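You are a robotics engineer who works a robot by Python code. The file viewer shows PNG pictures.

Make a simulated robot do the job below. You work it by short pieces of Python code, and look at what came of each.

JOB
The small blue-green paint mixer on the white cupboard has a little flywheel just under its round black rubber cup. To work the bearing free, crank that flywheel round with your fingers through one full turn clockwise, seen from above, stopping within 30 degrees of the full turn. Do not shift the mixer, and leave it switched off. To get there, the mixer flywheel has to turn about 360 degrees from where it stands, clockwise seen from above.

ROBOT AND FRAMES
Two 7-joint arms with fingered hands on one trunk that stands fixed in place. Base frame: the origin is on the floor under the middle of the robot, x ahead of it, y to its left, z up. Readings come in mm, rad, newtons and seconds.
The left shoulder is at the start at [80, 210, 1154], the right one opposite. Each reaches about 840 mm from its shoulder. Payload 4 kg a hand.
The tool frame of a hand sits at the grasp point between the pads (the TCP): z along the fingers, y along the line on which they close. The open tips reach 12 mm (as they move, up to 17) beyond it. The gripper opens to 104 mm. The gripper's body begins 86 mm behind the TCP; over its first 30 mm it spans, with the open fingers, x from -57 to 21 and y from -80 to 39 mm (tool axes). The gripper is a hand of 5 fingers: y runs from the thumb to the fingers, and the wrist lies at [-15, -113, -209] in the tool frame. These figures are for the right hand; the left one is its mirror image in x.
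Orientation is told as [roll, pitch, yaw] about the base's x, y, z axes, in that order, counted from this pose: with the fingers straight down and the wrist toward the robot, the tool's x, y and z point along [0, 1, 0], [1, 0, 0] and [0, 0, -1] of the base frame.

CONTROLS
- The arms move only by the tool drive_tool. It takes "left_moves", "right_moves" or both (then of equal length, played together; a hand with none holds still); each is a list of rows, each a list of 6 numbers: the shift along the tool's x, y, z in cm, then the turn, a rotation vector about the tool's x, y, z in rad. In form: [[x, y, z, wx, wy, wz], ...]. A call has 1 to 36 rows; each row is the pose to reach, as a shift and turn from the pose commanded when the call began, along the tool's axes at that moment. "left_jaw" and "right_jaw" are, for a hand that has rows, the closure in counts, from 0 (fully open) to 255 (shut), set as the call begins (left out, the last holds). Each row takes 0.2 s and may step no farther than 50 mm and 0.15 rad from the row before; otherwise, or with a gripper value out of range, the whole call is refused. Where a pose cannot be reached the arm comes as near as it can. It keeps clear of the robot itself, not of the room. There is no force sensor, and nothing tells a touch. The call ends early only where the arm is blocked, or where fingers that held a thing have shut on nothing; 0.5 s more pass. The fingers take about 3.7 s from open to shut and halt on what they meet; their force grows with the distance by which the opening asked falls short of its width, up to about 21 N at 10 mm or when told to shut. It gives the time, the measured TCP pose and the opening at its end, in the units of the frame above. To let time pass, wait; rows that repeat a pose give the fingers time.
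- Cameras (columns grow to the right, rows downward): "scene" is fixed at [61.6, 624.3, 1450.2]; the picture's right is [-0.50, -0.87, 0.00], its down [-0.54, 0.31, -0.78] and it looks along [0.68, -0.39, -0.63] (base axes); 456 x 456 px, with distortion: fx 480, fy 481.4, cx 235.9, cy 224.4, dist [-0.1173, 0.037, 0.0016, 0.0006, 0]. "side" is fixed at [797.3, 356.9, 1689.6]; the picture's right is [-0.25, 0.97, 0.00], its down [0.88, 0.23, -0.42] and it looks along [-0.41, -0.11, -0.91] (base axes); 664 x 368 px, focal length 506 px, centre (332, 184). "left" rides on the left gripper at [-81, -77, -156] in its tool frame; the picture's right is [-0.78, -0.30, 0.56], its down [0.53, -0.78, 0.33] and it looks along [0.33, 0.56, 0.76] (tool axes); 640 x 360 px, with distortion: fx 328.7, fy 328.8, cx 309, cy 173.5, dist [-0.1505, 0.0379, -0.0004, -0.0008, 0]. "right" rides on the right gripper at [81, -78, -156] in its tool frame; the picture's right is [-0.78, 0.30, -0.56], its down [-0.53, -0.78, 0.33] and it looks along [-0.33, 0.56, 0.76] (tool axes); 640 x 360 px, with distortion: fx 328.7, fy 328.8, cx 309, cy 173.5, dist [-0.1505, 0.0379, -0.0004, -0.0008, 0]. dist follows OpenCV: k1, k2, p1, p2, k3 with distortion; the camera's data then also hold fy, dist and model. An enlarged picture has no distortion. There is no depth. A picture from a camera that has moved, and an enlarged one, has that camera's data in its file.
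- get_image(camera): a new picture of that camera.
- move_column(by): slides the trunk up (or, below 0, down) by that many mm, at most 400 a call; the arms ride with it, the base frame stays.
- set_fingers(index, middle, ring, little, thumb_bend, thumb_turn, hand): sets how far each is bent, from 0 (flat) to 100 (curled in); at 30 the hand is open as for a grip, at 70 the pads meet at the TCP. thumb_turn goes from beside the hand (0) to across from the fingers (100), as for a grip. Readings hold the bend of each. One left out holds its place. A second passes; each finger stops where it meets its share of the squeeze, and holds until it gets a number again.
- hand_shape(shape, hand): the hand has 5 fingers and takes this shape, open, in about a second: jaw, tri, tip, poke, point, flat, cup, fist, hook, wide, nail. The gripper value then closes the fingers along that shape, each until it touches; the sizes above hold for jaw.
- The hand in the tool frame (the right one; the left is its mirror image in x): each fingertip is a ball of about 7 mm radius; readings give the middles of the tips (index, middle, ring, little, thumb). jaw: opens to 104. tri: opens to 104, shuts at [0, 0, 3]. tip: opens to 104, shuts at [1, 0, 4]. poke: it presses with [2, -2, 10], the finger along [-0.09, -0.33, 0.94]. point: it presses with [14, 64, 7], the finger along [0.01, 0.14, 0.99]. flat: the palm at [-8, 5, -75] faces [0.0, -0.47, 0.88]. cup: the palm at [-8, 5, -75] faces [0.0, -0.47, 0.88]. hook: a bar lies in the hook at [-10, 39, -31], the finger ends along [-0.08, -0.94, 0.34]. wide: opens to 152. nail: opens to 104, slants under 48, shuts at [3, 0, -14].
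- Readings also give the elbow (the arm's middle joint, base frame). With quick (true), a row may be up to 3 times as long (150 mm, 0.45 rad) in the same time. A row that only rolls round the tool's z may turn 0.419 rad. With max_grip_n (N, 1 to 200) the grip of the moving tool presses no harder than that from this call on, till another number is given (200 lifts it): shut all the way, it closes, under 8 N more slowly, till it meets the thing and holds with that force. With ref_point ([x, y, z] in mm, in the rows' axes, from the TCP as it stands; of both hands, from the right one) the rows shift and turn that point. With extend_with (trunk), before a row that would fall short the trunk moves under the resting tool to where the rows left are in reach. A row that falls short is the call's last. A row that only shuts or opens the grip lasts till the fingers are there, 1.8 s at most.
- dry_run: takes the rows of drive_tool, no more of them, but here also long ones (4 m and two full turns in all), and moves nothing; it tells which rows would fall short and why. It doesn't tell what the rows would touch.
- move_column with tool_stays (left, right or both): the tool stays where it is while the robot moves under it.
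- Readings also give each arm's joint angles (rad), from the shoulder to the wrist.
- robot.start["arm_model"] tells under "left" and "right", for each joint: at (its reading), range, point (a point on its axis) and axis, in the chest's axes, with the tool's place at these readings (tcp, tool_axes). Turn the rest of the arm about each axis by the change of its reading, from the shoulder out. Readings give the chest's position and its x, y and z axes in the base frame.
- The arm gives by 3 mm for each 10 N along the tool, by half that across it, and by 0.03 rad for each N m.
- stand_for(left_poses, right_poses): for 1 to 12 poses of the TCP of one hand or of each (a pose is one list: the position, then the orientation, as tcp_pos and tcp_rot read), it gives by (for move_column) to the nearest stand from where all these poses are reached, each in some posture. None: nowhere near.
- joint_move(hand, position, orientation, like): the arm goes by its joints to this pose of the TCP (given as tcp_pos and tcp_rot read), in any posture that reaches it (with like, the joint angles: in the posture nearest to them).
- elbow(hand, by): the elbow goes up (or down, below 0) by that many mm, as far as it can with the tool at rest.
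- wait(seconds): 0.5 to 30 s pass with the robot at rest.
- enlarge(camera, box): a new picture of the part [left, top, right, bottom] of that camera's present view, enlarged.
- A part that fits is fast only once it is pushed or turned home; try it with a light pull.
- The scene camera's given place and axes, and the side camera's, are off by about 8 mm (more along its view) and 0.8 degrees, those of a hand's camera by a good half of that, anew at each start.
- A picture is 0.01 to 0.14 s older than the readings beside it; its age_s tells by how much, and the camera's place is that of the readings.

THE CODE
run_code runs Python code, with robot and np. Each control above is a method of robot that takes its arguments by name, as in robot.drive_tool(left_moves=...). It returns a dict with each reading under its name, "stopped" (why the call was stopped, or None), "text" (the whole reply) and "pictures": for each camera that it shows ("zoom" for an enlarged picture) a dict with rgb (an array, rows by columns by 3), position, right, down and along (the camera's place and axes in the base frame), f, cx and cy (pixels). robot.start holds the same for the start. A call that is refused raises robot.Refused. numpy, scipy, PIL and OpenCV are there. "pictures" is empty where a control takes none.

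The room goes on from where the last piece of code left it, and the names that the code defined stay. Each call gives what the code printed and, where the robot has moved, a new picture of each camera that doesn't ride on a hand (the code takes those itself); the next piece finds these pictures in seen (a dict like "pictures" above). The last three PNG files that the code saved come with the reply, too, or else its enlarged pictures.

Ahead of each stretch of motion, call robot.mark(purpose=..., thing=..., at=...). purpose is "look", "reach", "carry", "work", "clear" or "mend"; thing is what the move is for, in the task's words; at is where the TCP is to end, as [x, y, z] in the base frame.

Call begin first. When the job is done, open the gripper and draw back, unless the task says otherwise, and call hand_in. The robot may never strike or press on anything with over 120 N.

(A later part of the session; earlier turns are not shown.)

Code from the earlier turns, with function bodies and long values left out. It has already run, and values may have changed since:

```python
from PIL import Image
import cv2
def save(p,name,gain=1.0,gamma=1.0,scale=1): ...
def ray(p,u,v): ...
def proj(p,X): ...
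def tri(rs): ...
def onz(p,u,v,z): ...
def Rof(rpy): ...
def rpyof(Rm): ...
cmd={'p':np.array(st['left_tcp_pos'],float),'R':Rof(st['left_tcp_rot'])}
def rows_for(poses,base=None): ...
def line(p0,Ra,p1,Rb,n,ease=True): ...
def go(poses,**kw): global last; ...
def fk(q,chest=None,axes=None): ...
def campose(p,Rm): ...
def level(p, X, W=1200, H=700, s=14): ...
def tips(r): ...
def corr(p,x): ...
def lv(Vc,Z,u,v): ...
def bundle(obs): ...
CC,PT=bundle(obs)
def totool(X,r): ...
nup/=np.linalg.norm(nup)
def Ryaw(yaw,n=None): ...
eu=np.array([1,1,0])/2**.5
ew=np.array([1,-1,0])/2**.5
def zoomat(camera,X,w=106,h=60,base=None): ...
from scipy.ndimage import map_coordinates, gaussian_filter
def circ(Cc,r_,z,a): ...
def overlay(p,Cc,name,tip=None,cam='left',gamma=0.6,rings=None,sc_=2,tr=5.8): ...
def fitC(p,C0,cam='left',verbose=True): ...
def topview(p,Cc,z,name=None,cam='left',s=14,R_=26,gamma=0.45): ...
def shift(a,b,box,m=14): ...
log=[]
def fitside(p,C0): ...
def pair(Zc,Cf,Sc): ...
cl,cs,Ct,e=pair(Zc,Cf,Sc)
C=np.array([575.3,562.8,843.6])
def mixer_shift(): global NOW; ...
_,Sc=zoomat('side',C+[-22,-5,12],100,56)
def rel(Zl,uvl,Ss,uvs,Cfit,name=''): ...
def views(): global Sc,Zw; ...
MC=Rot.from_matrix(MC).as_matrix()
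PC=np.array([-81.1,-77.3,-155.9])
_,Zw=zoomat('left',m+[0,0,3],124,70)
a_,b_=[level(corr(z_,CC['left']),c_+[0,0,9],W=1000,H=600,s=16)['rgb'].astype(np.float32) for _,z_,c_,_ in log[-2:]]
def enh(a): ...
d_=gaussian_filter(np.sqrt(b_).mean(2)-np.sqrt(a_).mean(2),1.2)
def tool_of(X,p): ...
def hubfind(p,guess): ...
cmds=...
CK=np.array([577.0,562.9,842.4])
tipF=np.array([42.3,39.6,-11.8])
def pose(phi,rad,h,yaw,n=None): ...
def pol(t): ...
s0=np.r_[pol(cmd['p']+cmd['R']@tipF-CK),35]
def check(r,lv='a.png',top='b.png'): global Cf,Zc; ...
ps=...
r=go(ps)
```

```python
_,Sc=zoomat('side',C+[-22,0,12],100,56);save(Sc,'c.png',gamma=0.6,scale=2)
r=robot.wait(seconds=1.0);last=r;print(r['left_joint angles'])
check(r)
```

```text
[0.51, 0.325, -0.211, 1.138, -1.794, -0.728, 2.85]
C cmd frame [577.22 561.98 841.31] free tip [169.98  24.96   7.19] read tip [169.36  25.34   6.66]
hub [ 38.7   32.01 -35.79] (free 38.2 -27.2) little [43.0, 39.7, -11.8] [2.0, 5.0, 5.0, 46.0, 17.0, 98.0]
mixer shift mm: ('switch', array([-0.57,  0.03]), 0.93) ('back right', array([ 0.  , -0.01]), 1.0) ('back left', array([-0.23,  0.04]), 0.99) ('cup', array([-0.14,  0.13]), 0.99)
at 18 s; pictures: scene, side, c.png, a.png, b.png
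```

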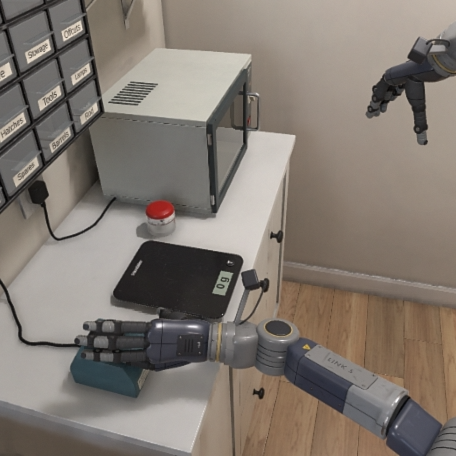

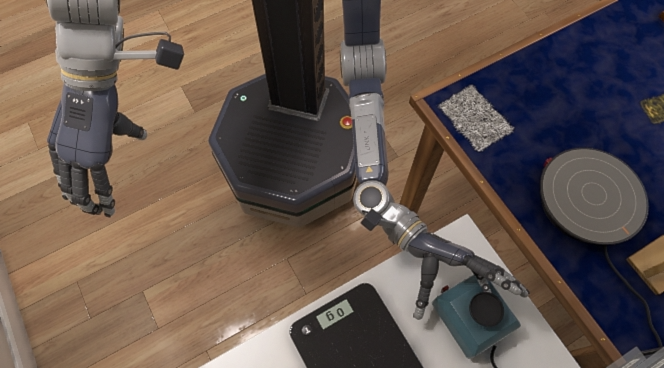

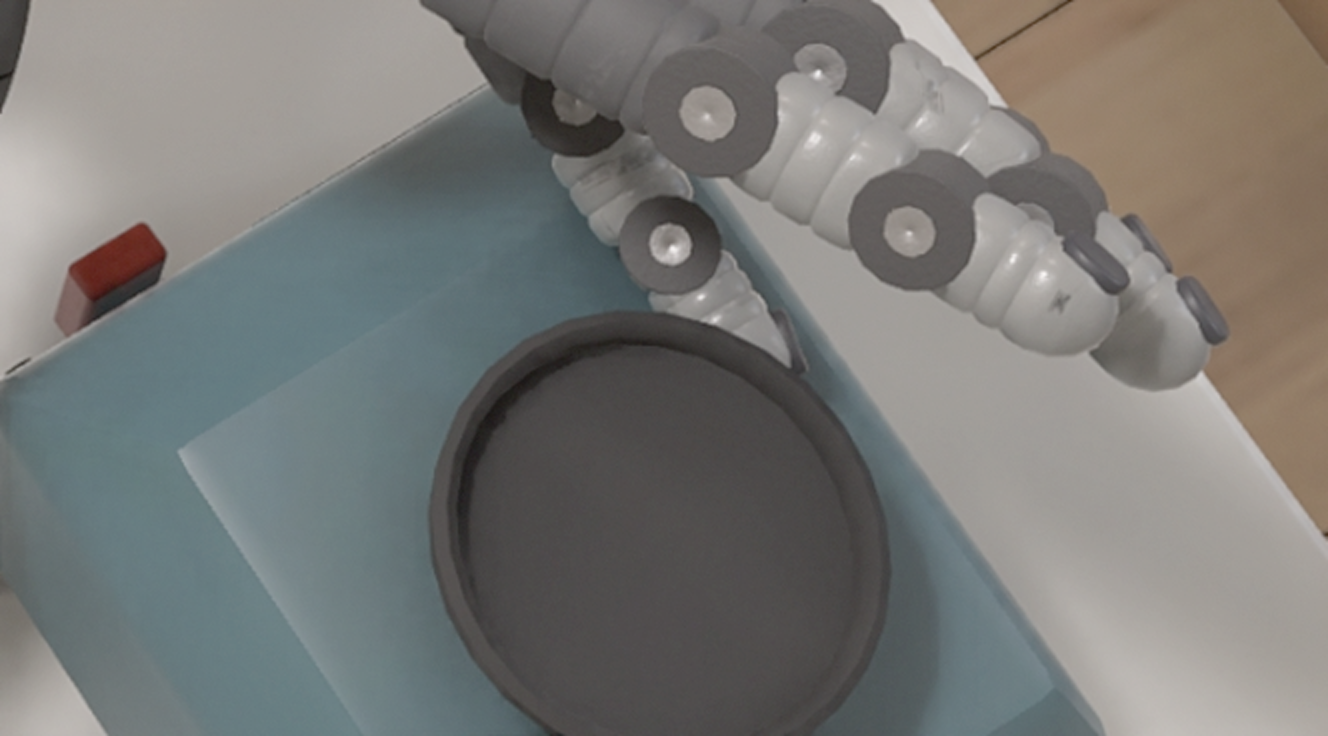

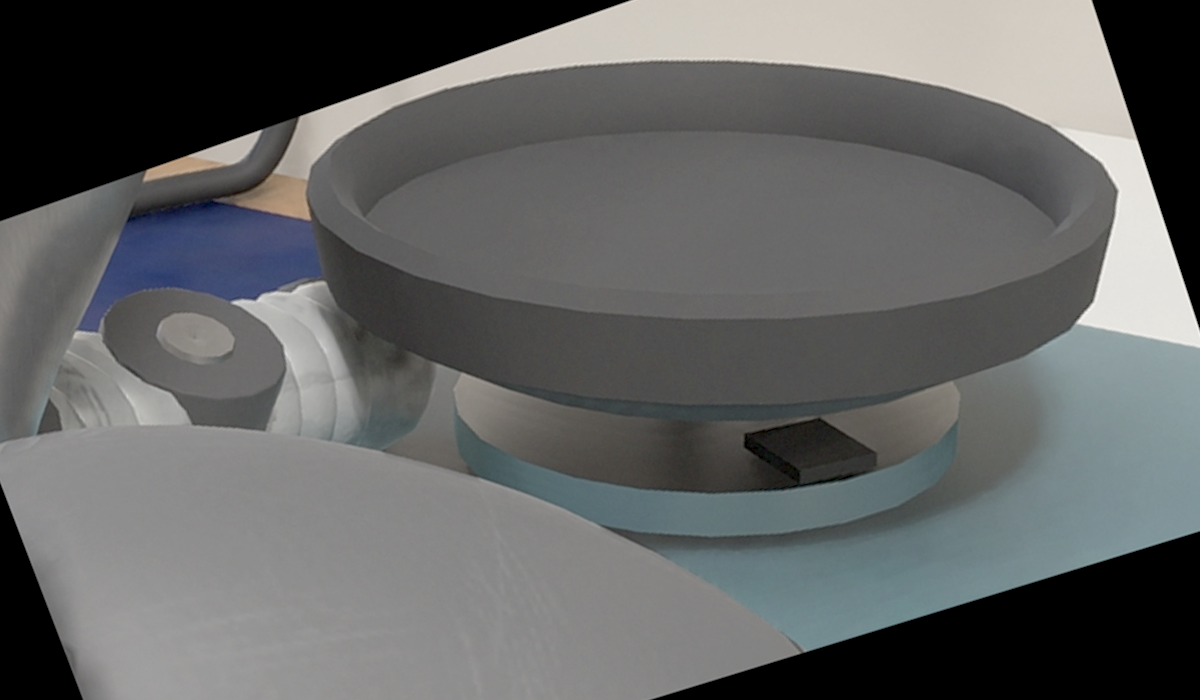

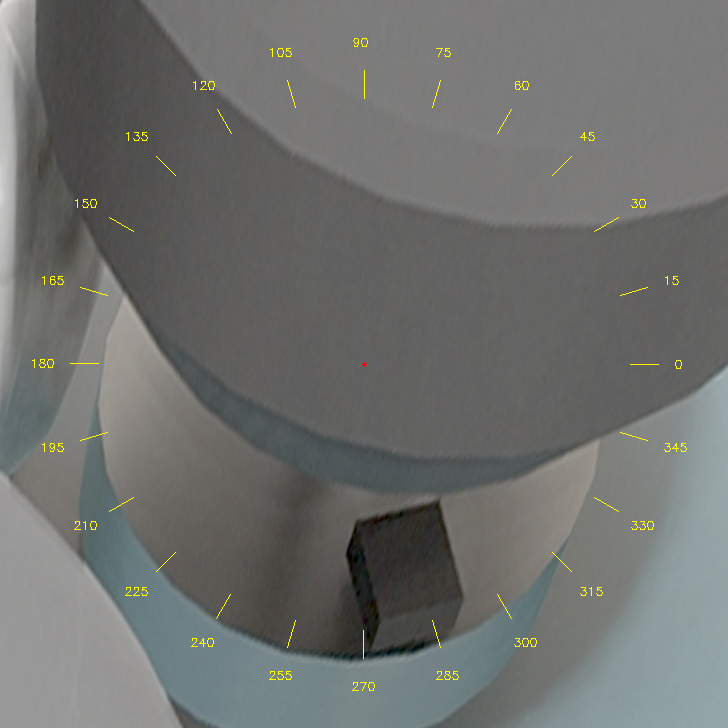

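```python
CK=np.array([577.25,562.0,841.5])
ps=[pose(169,23.8,6.1,26),pose(163,23.6,6.1,24.5),pose(156,23.5,6.1,22.5),pose(149,23.4,6.1,20.5),pose(142,23.3,6.1,18.5),pose(136,23.3,6.1,17)]
robot.mark(purpose='work',thing='mixer flywheel',at=ps[-1][0].tolist())
r=go(ps);check(r)
_,Sc=zoomat('side',C+[-22,0,12],130,72);save(Sc,'c.png',gamma=0.6,scale=2)
```

```text
stopped None t 20.5 tcp [591.1, 529.4, 862.7] err [-0.39  0.03  2.75] rot err mrad [-0.12  6.32  1.49] gap 152.4 q [0.709, 0.291, -0.318, 1.183, -1.925, -0.475, 3.002]
C cmd frame [576.98 562.91 841.86] free tip [137.2   22.48   5.74] read tip [130.52  31.23   8.87]
hub [ 38.7   41.11 -30.99] (free 38.2 -27.2) little [44.7, 48.9, -13.7] [2.0, 5.0, 5.0, 40.0, 17.0, 98.0]
mixer shift mm: ('switch', array([-0.53,  0.39]), 0.91) ('back right', array([ 0.  , -0.01]), 1.0) ('back left', array([-0.28, -0.05]), 0.99) ('cup', array([-0.13,  0.12]), 0.98)
at 21 s; pictures: scene, side, a.png, b.png, c.png
```

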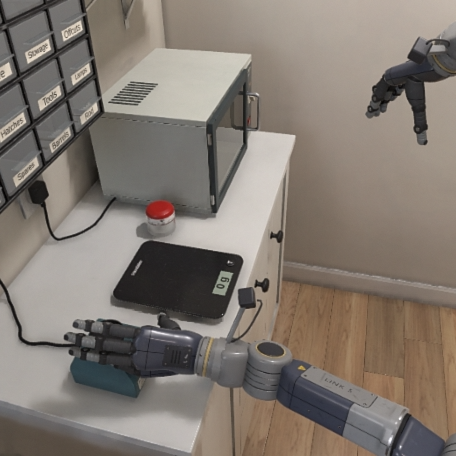

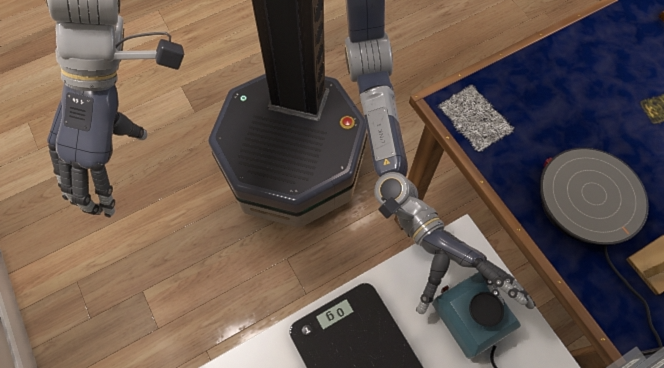

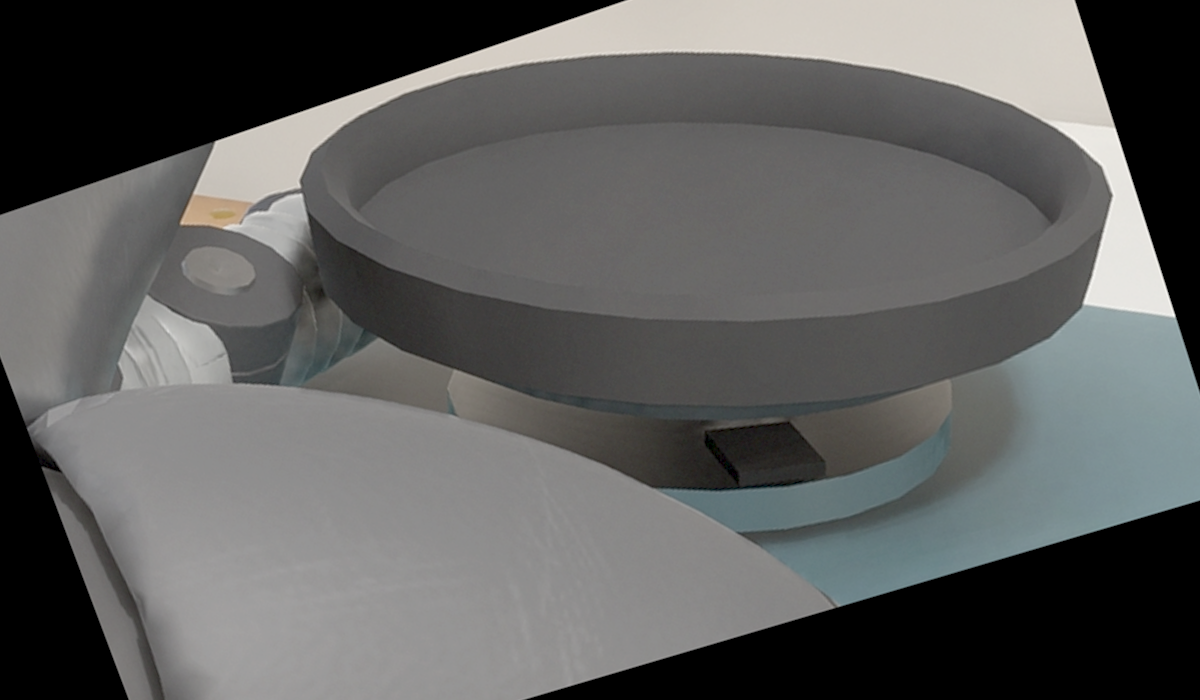

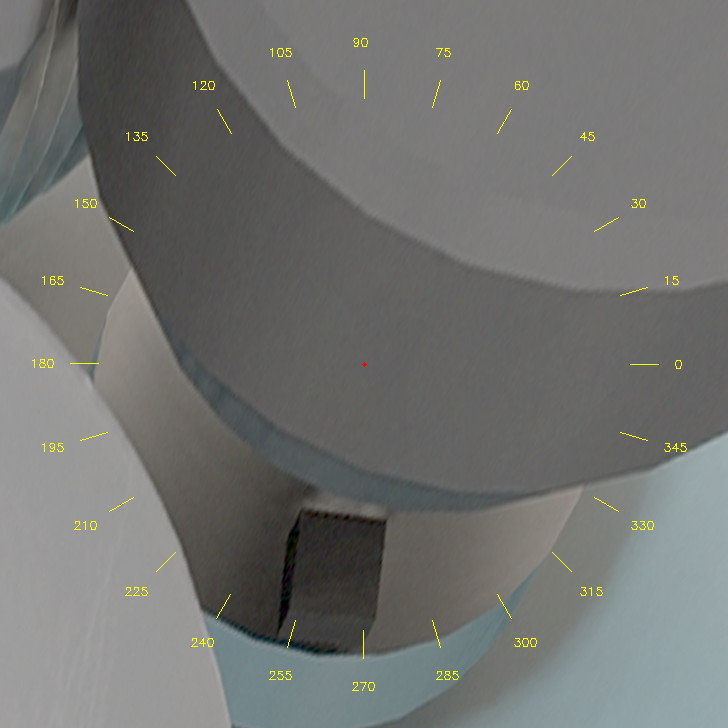

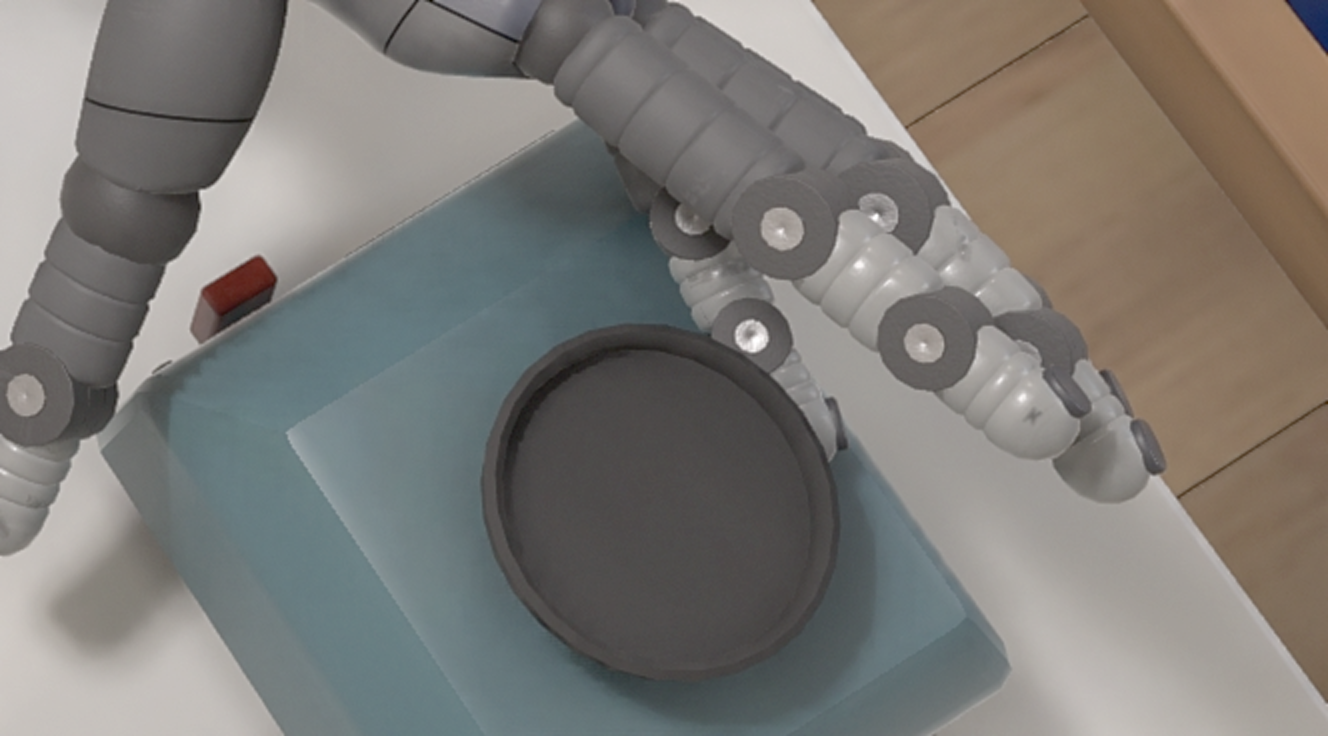

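```python
CK=np.array([577.1,562.6,842.0])
ps=[pose(140,28.5,6.6,19),pose(153,33,7.5,22),pose(172,34,7.6,26.5),pose(193,34,7.6,31),pose(213,33.5,7.5,35),pose(228,32,7.0,38),pose(236,29.5,6.5,39.5),pose(238,27.5,6.3,40)]
robot.mark(purpose='reach',thing='mixer flywheel',at=ps[-1][0].tolist())
r=go(ps);check(r,lv='c.png',top='d.png');views()
```

```text
stopped None t 22.5 tcp [608.1, 506.9, 863.1] err [-2.04  0.45  2.45] rot err mrad [0.53 2.59 1.57] gap 152.4 q [0.344, 0.503, -0.262, 0.904, -1.642, -1.14, 2.803]
C cmd frame [577.1  562.64 842.19] free tip [238.04  27.53   6.11] read tip [221.25  27.68   7.92]
hub [ 38.7   40.28 -31.73] (free 38.2 -27.2) little [45.2, 47.1, -13.7] [2.0, 5.0, 5.0, 39.0, 17.0, 98.0]
mixer shift mm: ('switch', array([-0.17, -0.2 ]), 0.96) ('back right', array([ 0.01, -0.02]), 1.0) ('back left', array([-0.23, -0.24]), 0.96) ('cup', array([-0.11,  0.07]), 0.99)
at 22 s; pictures: scene, side, d.png, a.png, b.png
```

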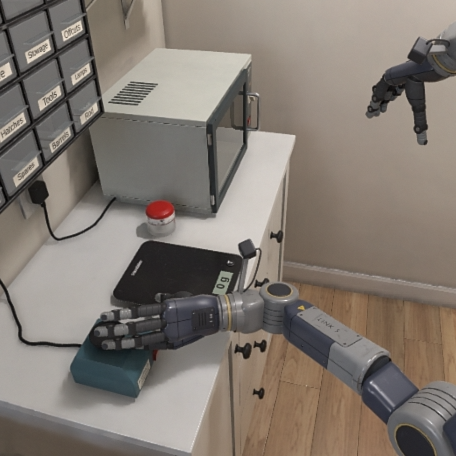

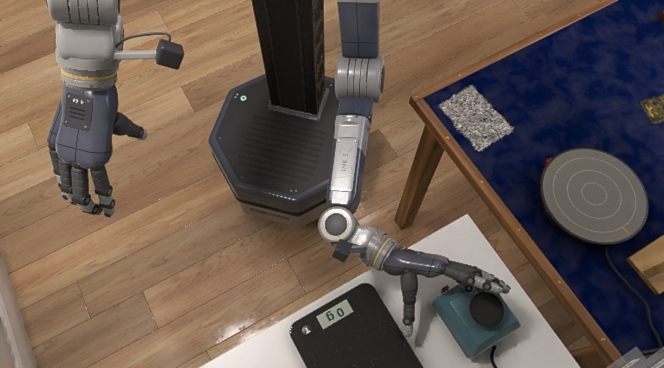

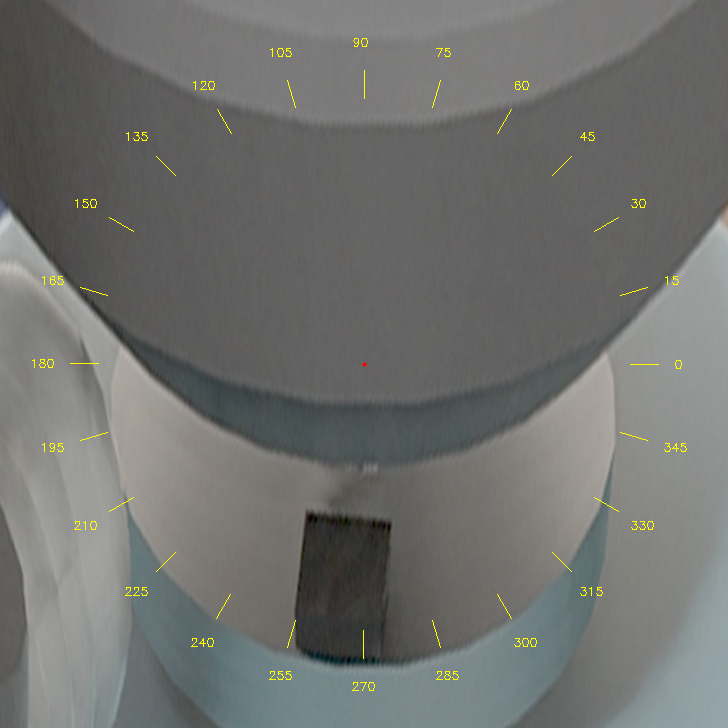

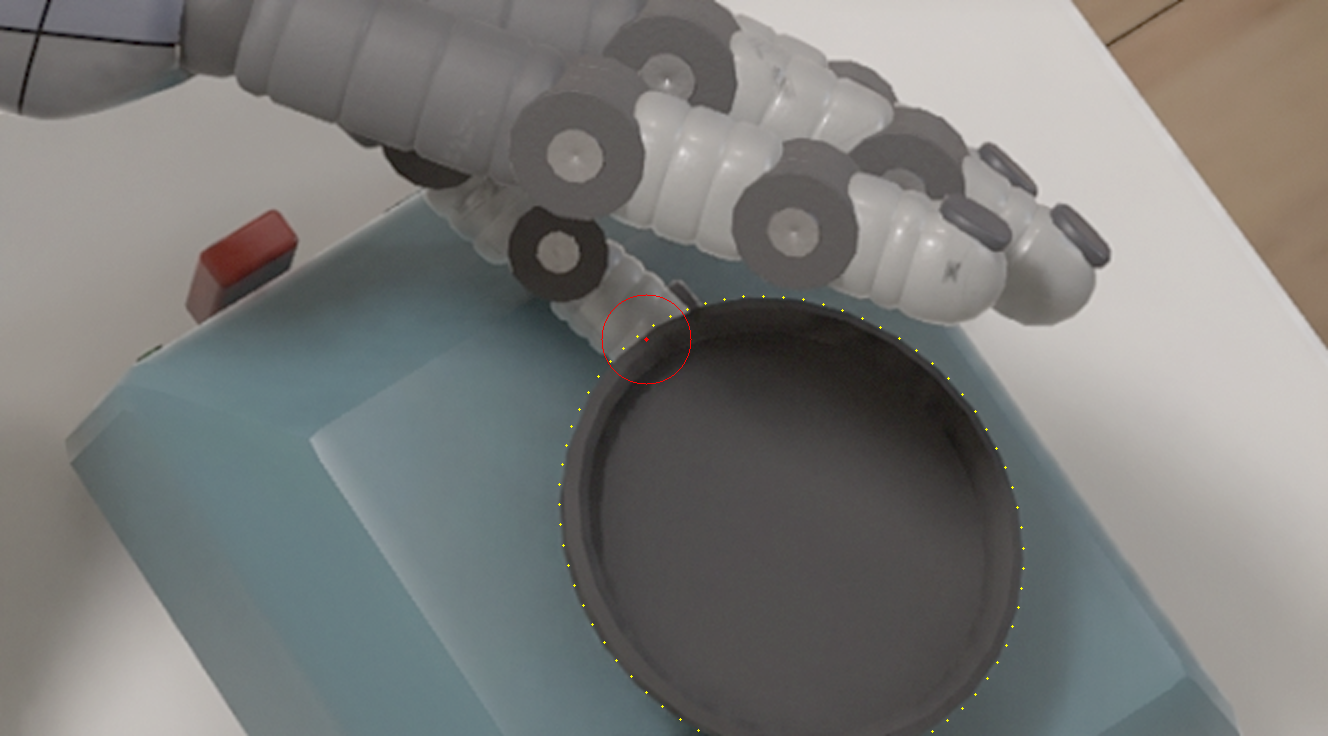

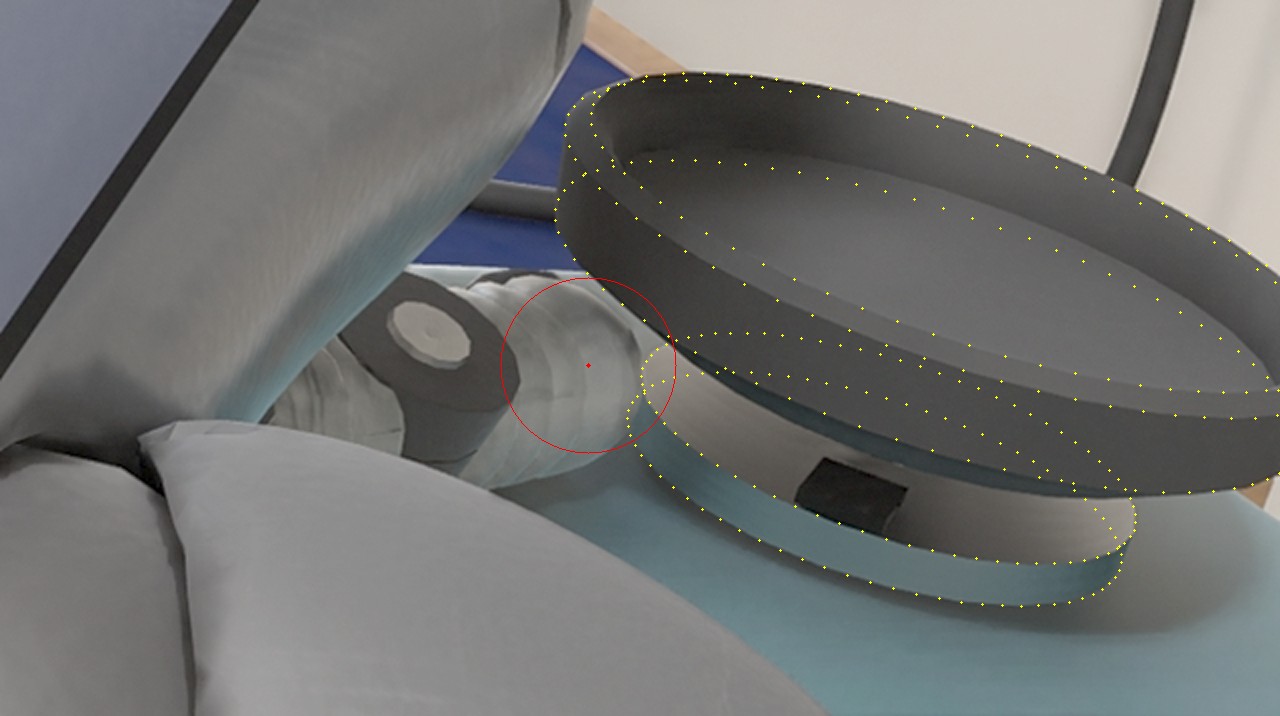

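```python
for i in range(6):
    r=robot.wait(seconds=0.5);last=r
    print(r['time'],r['left_bend'],r['left_fingertips'][3])
check(r)
```

```text
23.0 [2.0, 5.0, 5.0, 39.0, 17.0, 98.0] [45.2, 47.1, -13.7]
23.5 [2.0, 5.0, 5.0, 38.0, 17.0, 98.0] [45.2, 47.1, -13.7]
24.0 [2.0, 5.0, 5.0, 38.0, 17.0, 98.0] [45.2, 47.1, -13.7]
24.5 [2.0, 5.0, 5.0, 38.0, 17.0, 98.0] [45.2, 47.1, -13.7]
25.0 [2.0, 5.0, 5.0, 38.0, 17.0, 98.0] [45.2, 47.1, -13.7]
25.5 [2.0, 5.0, 5.0, 38.0, 17.0, 98.0] [45.2, 47.1, -13.7]
C cmd frame [577.1  562.64 842.32] free tip [238.05  27.53   5.98] read tip [221.27  27.68   7.79]
hub [ 38.7   40.55 -32.02] (free 38.2 -27.2) little [45.2, 47.1, -13.7] [2.0, 5.0, 5.0, 38.0, 17.0, 98.0]
mixer shift mm: ('switch', array([-0.18, -0.2 ]), 0.96) ('back right', array([ 0.01, -0.02]), 1.0) ('back left', array([-0.23, -0.25]), 0.96) ('cup', array([-0.11,  0.08]), 0.99)
at 26 s; pictures: scene, side, a.png, b.png
```

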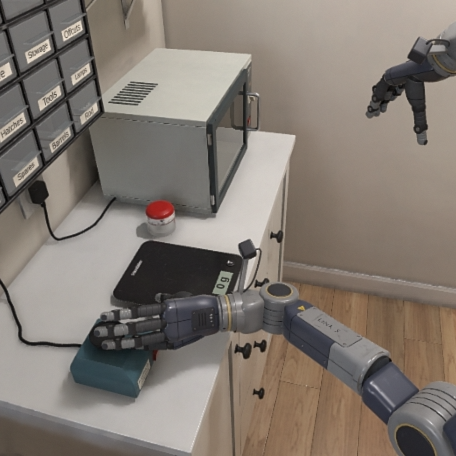

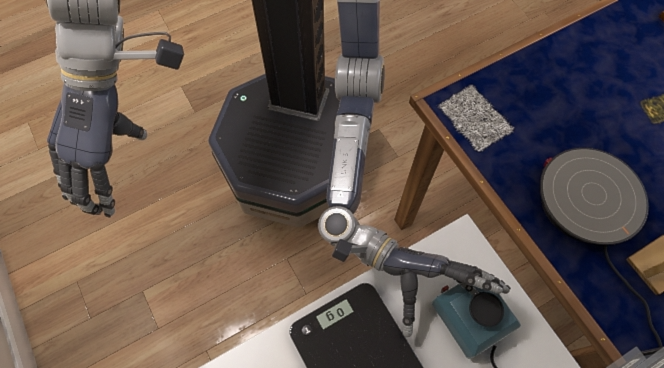

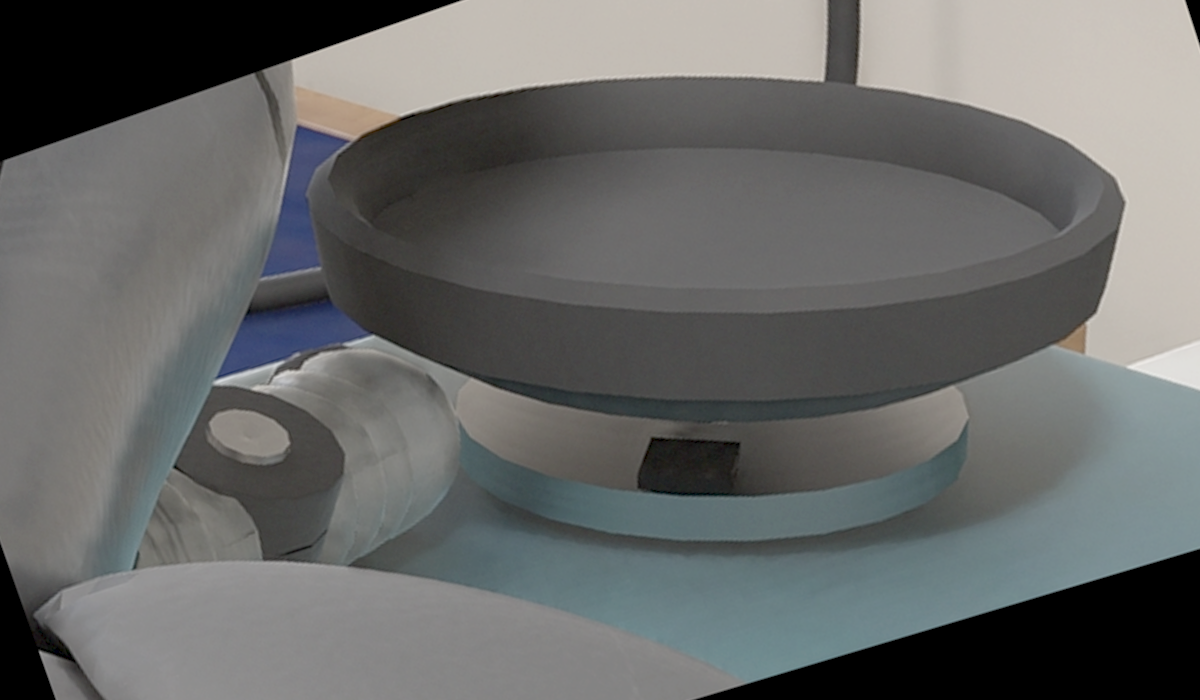

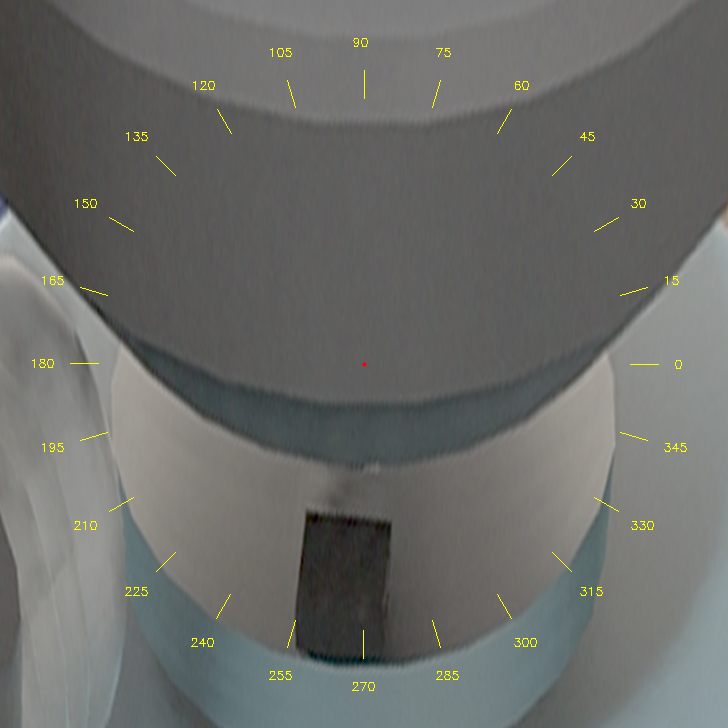

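```python
nup0=nup.copy()
nup=np.array([-0.825,0.425,-0.372]);nup/=np.linalg.norm(nup)
p5=pose(243,27.5,6.5,42)
robot.mark(purpose='reach',thing='mixer flywheel',at=p5[0].tolist())
ps=[]
for k in (.25,.55,.82,1):
    n_=nup0*(1-k)+nup*k;n_/=np.linalg.norm(n_)
    ps.append(pose(238+5*k,27.5,6.3+0.2*k,40+2*k,n_))
r=go(ps);check(r,lv='c.png',top=None);views()
```

```text
stopped None t 26.7 tcp [613.4, 508.8, 865.1] err [-1.26 -0.92  2.92] rot err mrad [-2.39  1.92  5.89] gap 152.4 q [0.286, 0.555, -0.185, 0.942, -1.463, -1.166, 2.615]
C cmd frame [576.28 562.99 842.03] free tip [244.89  27.48   6.47] read tip [222.51  27.15   8.64]
hub [ 38.7   40.59 -32.09] (free 38.2 -27.2) little [45.9, 49.5, -14.3] [2.0, 5.0, 5.0, 38.0, 17.0, 98.0]
mixer shift mm: ('switch', array([-0.08, -0.05]), 0.97) ('back right', array([ 0.01, -0.01]), 1.0) ('back left', array([-0.39, -0.29]), 0.96) ('cup', array([-0.16,  0.13]), 0.99)
at 27 s; pictures: scene, side, c.png, a.png, b.png
```

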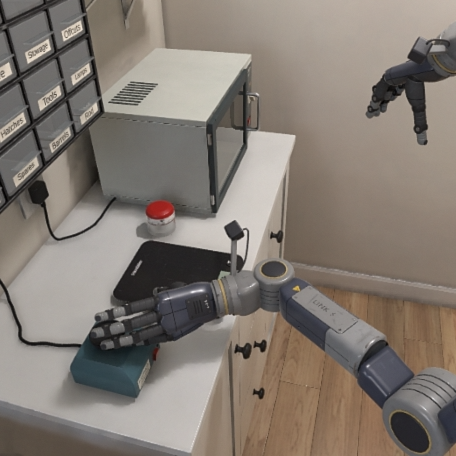

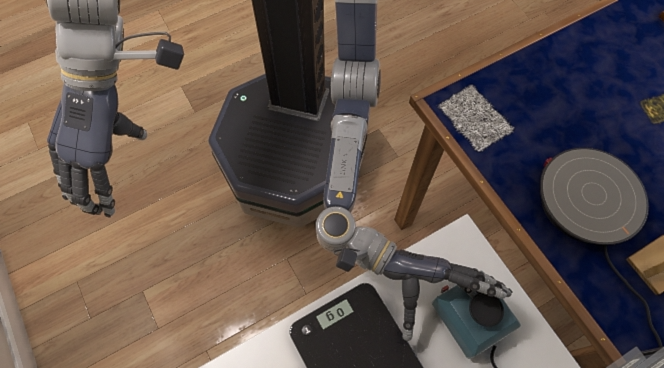

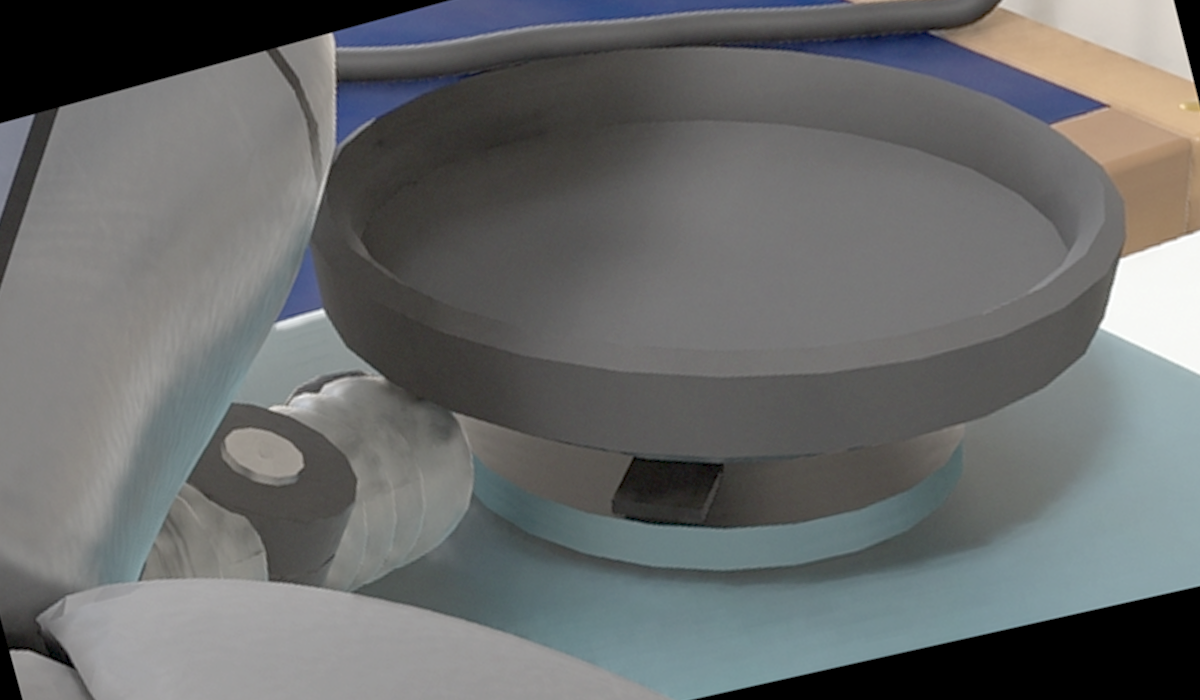

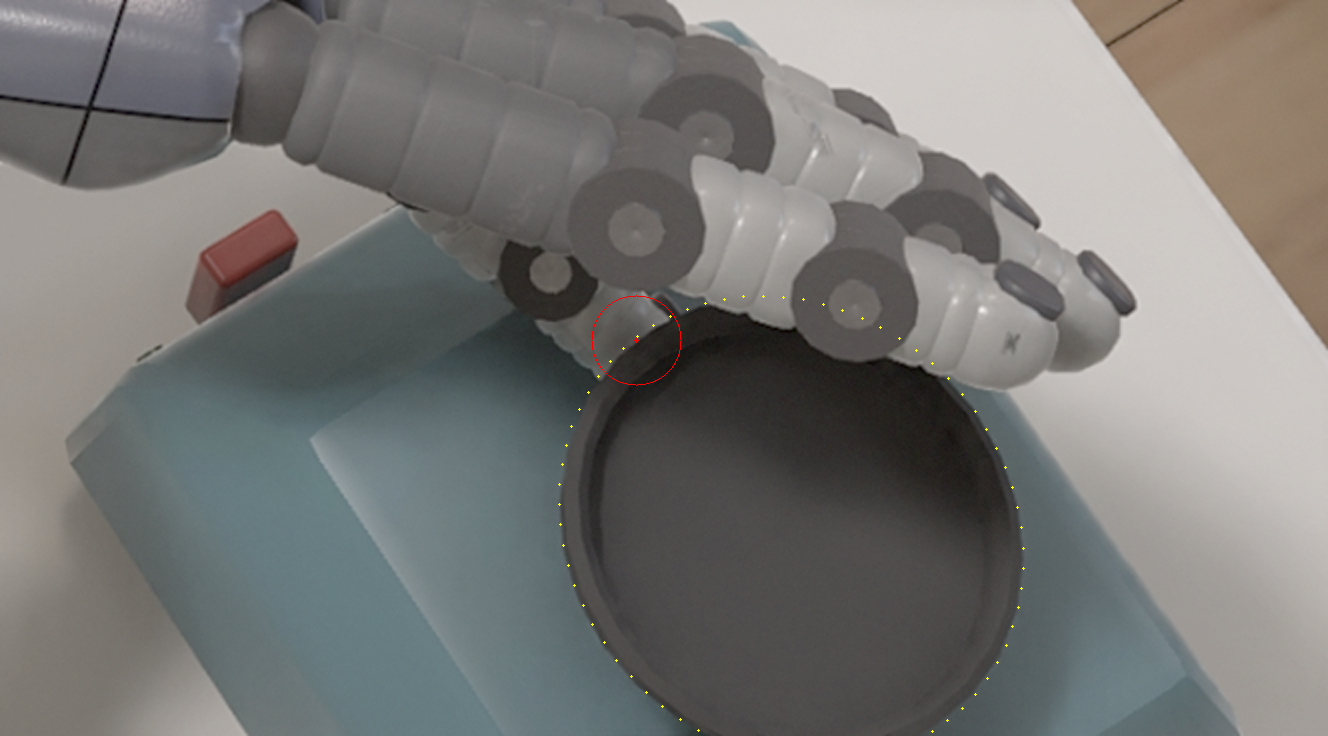

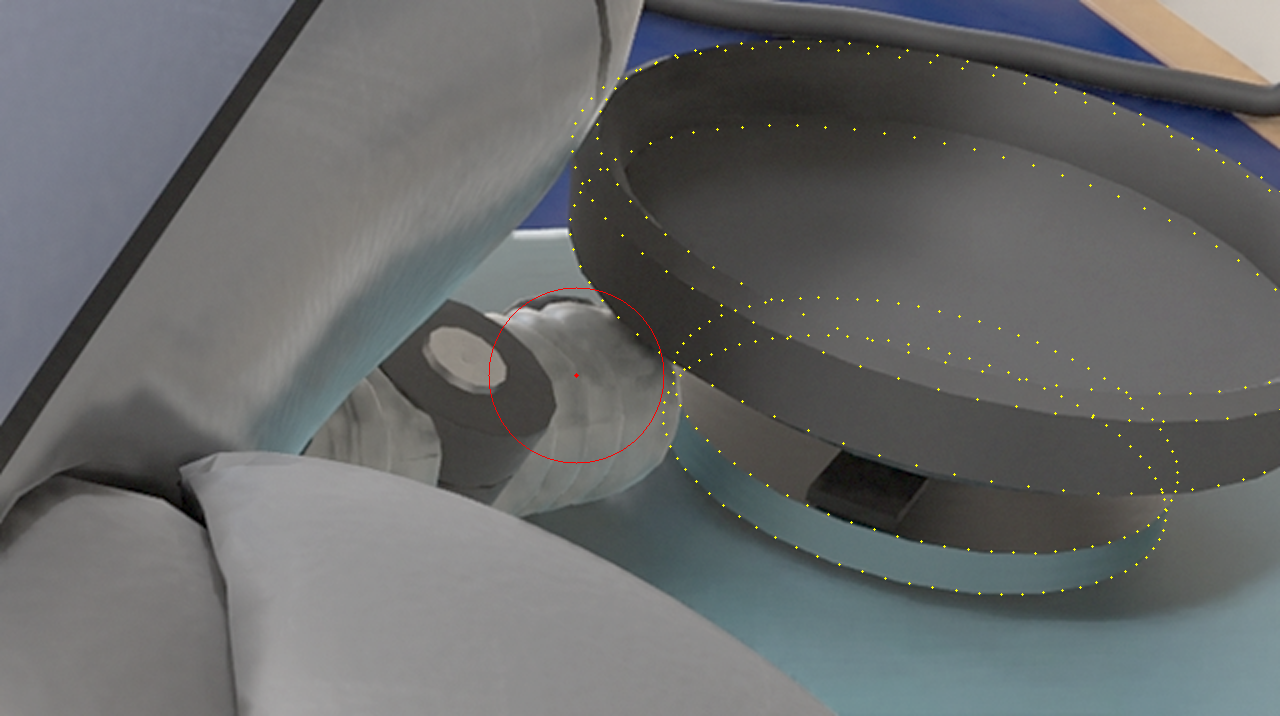

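```python
def rel2(uvl,uvs,name=''):
    cl=corr(Zw,CC['left']);cl['position']=cl['position']+(C-Cf)
    cs_=corr(Sc,CC['side']);cs_['position']=cs['position']
    X,e=tri([ray(cl,uvl[0]/2-.25,uvl[1]/2-.25),ray(cs_,uvs[0]/2-.25,uvs[1]/2-.25)])
    tl=tool_of(X-(C-Cf),Zw);print(name,pol(X-C),'e %.2f'%e[0],'tool',tl);return tl
rel2((465,359),(550,273),'hub');tv=rel2((582,405),(632,352),'tip')
print([l[0]['left_fingertips'][3] for l in log[-4:]])
tipF0=tipF.copy()
tipF=np.array([45.0,47.6,-14.7])
print(pol(cmd['p']+cmd['R']@tipF-cmds[-1][2]))
for y1 in (20,15,10,5):
    ps=[pose(228-k*(228-(y1+140))/12,24.6,6.1,42-k*(42-y1)/12) for k in range(13)]
    th=ps[-1][0]+ps[-1][1]@np.array(r['left_fingertips'][4])-CK
    print(y1,robot.dry_run(left_moves=rows_for(ps))['text'].split('\n')[0],'thumb',round(th@eu),round(th@ew),round(th[2]))
```

```text
hub [232.46  40.86  14.87] e 0.20 tool [ 41.94  43.67 -28.74]
tip [223.81  27.74   7.15] e 0.30 tool [ 47.13  48.29 -14.28]
[[44.7, 48.9, -13.7], [45.2, 47.1, -13.7], [45.2, 47.1, -13.7], [45.9, 49.5, -14.3]]
[226.86  27.64   8.72]
20 every row is in reach thumb -61 95 -13
15 every row is in reach thumb -69 89 -13
10 every row is in reach thumb -76 83 -13
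5 every row is in reach thumb -83 76 -13
at 27 s; pictures: scene, side
```

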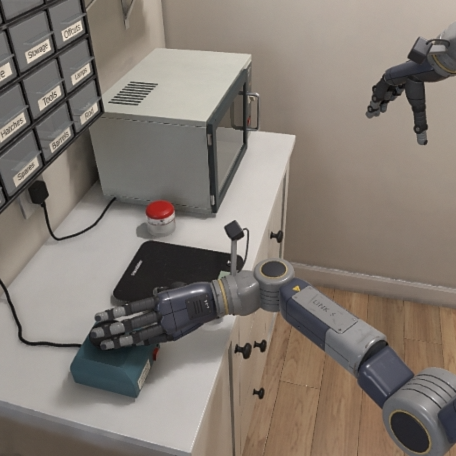

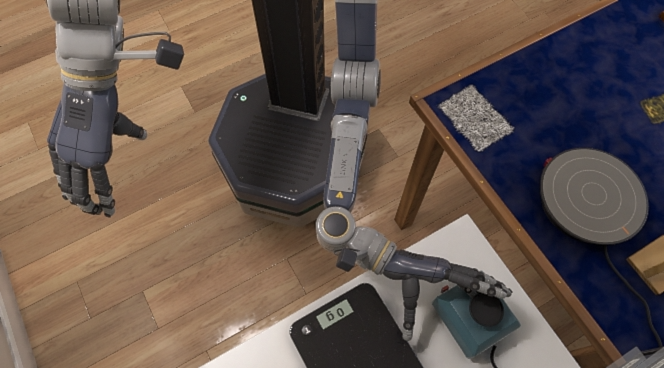

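```python
tipF=np.array([46.6,48.0,-14.5]);CK=np.array([576.7,562.7,842.0])
print(pol(cmd['p']+cmd['R']@tipF-CK))
def arc(f0,f1,y0,y1,n,rad=24.6,h=6.2,rad1=None):
    rad1=rad if rad1 is None else rad1
    return [pose(f0+(f1-f0)*k/n,rad+(rad1-rad)*k/n,h,y0+(y1-y0)*k/n) for k in range(1,n+1)]
ps=[pose(234,27.6,6.8,42),pose(242,26.5,6.3,42),pose(242,24.7,6.2,42)]+arc(242,200,42,26.5,5)
robot.mark(purpose='work',thing='mixer flywheel',at=ps[-1][0].tolist())
r=go(ps);check(r)
_,Sc=zoomat('side',C+[-22,0,12],130,72);save(Sc,'c.png',gamma=0.6,scale=2)
```

```text
[223.56  27.95   7.53]
stopped None t 28.6 tcp [600.1, 505.1, 864.2] err [-0.56 -1.13  3.35] rot err mrad [0.12 6.79 5.13] gap 152.4 q [0.443, 0.346, -0.204, 1.225, -1.449, -0.782, 2.505]
C cmd frame [577.31 562.93 841.73] free tip [200.02  25.25   6.47] read tip [202.65  24.29   7.26]
hub [ 38.7   39.11 -30.59] (free 38.2 -27.2) little [45.1, 47.4, -14.0] [2.0, 5.0, 5.0, 40.0, 17.0, 98.0]
mixer shift mm: ('switch', array([-0.4 ,  0.01]), 0.94) ('back right', array([-0.  , -0.01]), 1.0) ('back left', array([-0.34, -0.27]), 0.96) ('cup', array([-0.14,  0.11]), 0.98)
at 29 s; pictures: scene, side, a.png, b.png, c.png
```

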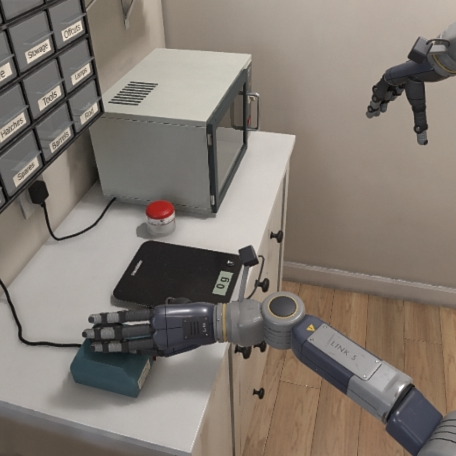

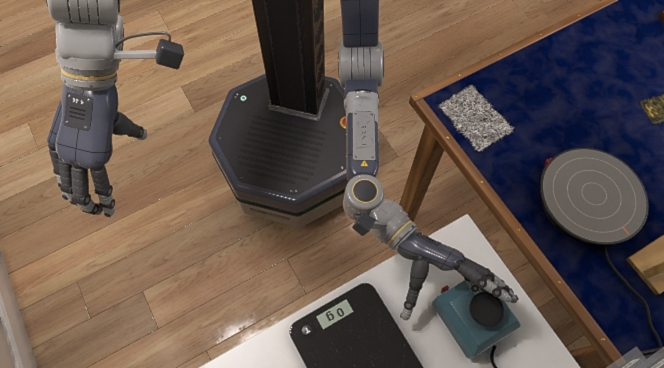

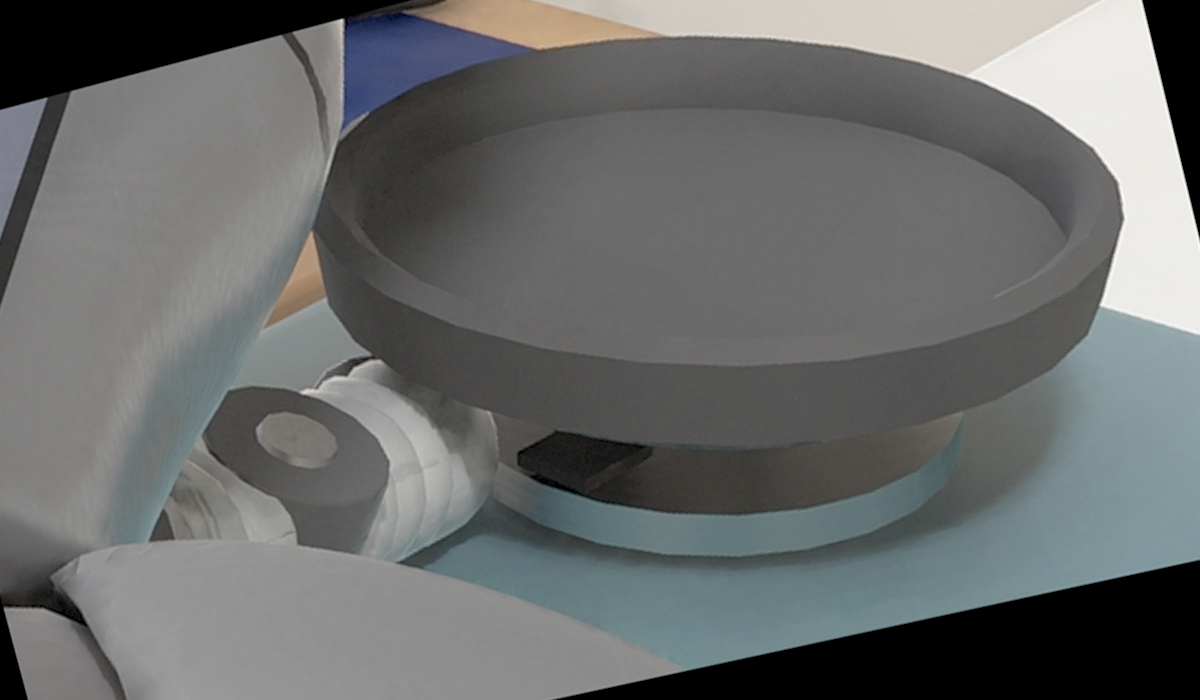

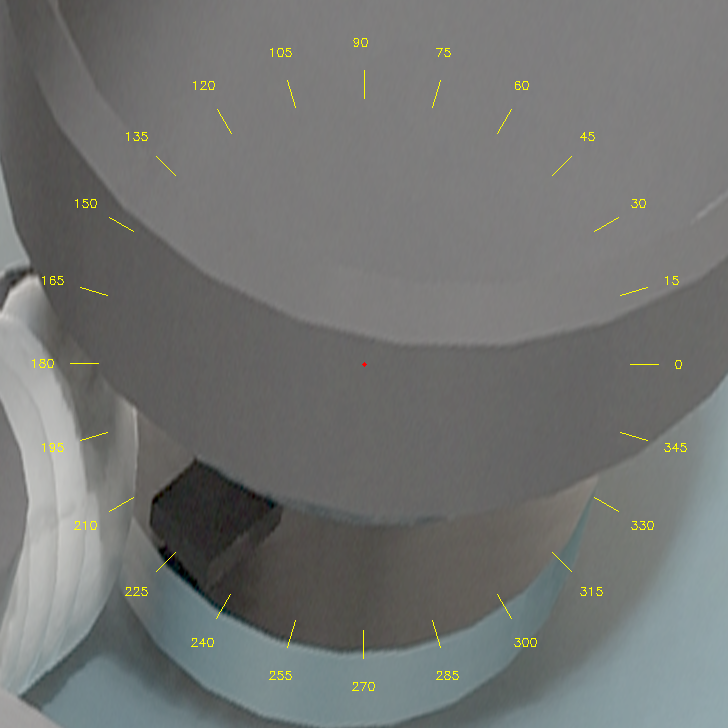

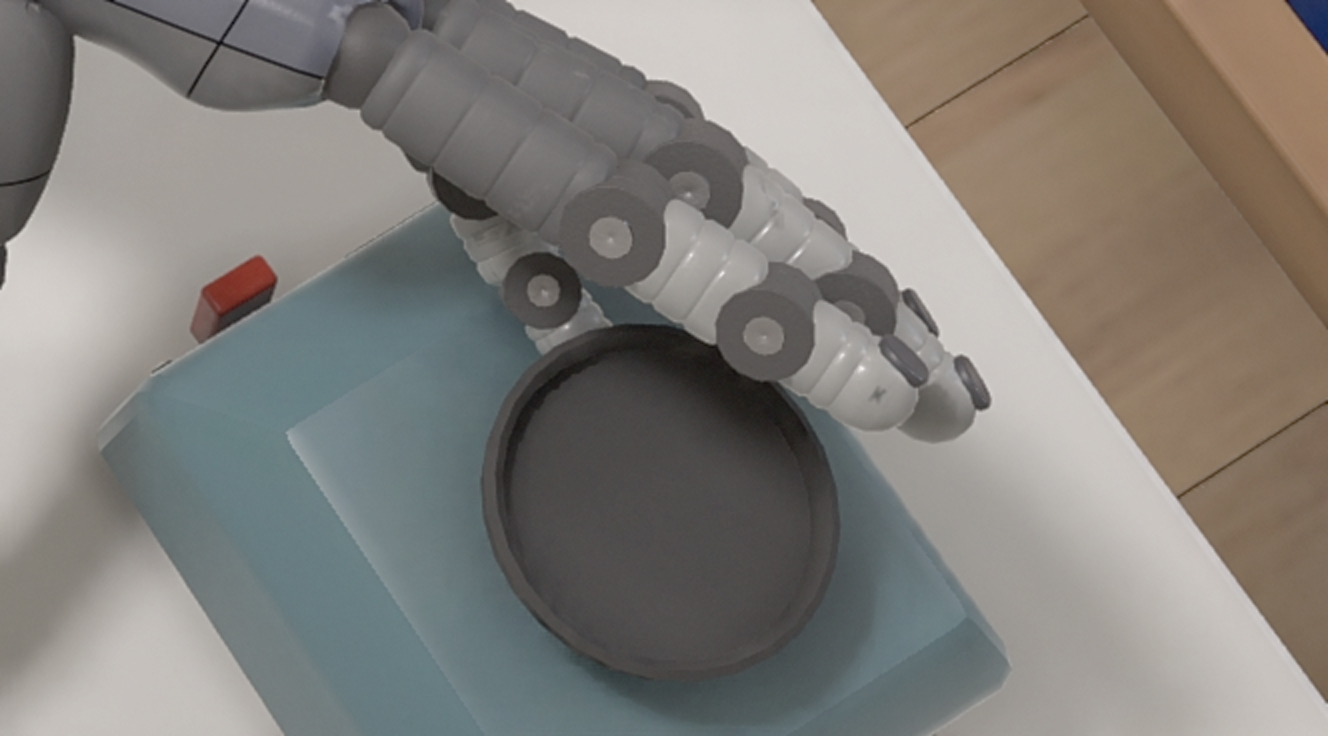

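```python
ps=arc(200,156,26.5,10,5,rad=24.6,rad1=24.4)
robot.mark(purpose='work',thing='mixer flywheel',at=ps[-1][0].tolist())
r=go(ps);check(r)
_,Sc=zoomat('side',C+[-22,0,12],130,72);save(Sc,'c.png',gamma=0.6,scale=2)
```

```text
stopped None t 29.9 tcp [585.1, 512.7, 863.0] err [-0.8  -0.48  2.15] rot err mrad [1.98 1.95 4.98] gap 152.4 q [0.637, 0.236, -0.161, 1.351, -1.339, -0.269, 2.349]
C cmd frame [576.4  562.04 842.45] free tip [154.31  24.41   5.75] read tip [153.12  23.93   6.63]
hub [ 38.7   39.77 -31.26] (free 38.2 -27.2) little [45.7, 48.6, -14.2] [2.0, 5.0, 5.0, 39.0, 17.0, 98.0]
mixer shift mm: ('switch', array([-0.39,  0.13]), 0.94) ('back right', array([ 0.  , -0.01]), 1.0) ('back left', array([-0.35, -0.1 ]), 0.98) ('cup', array([-0.22,  0.18]), 0.97)
at 30 s; pictures: scene, side, a.png, b.png, c.png
```

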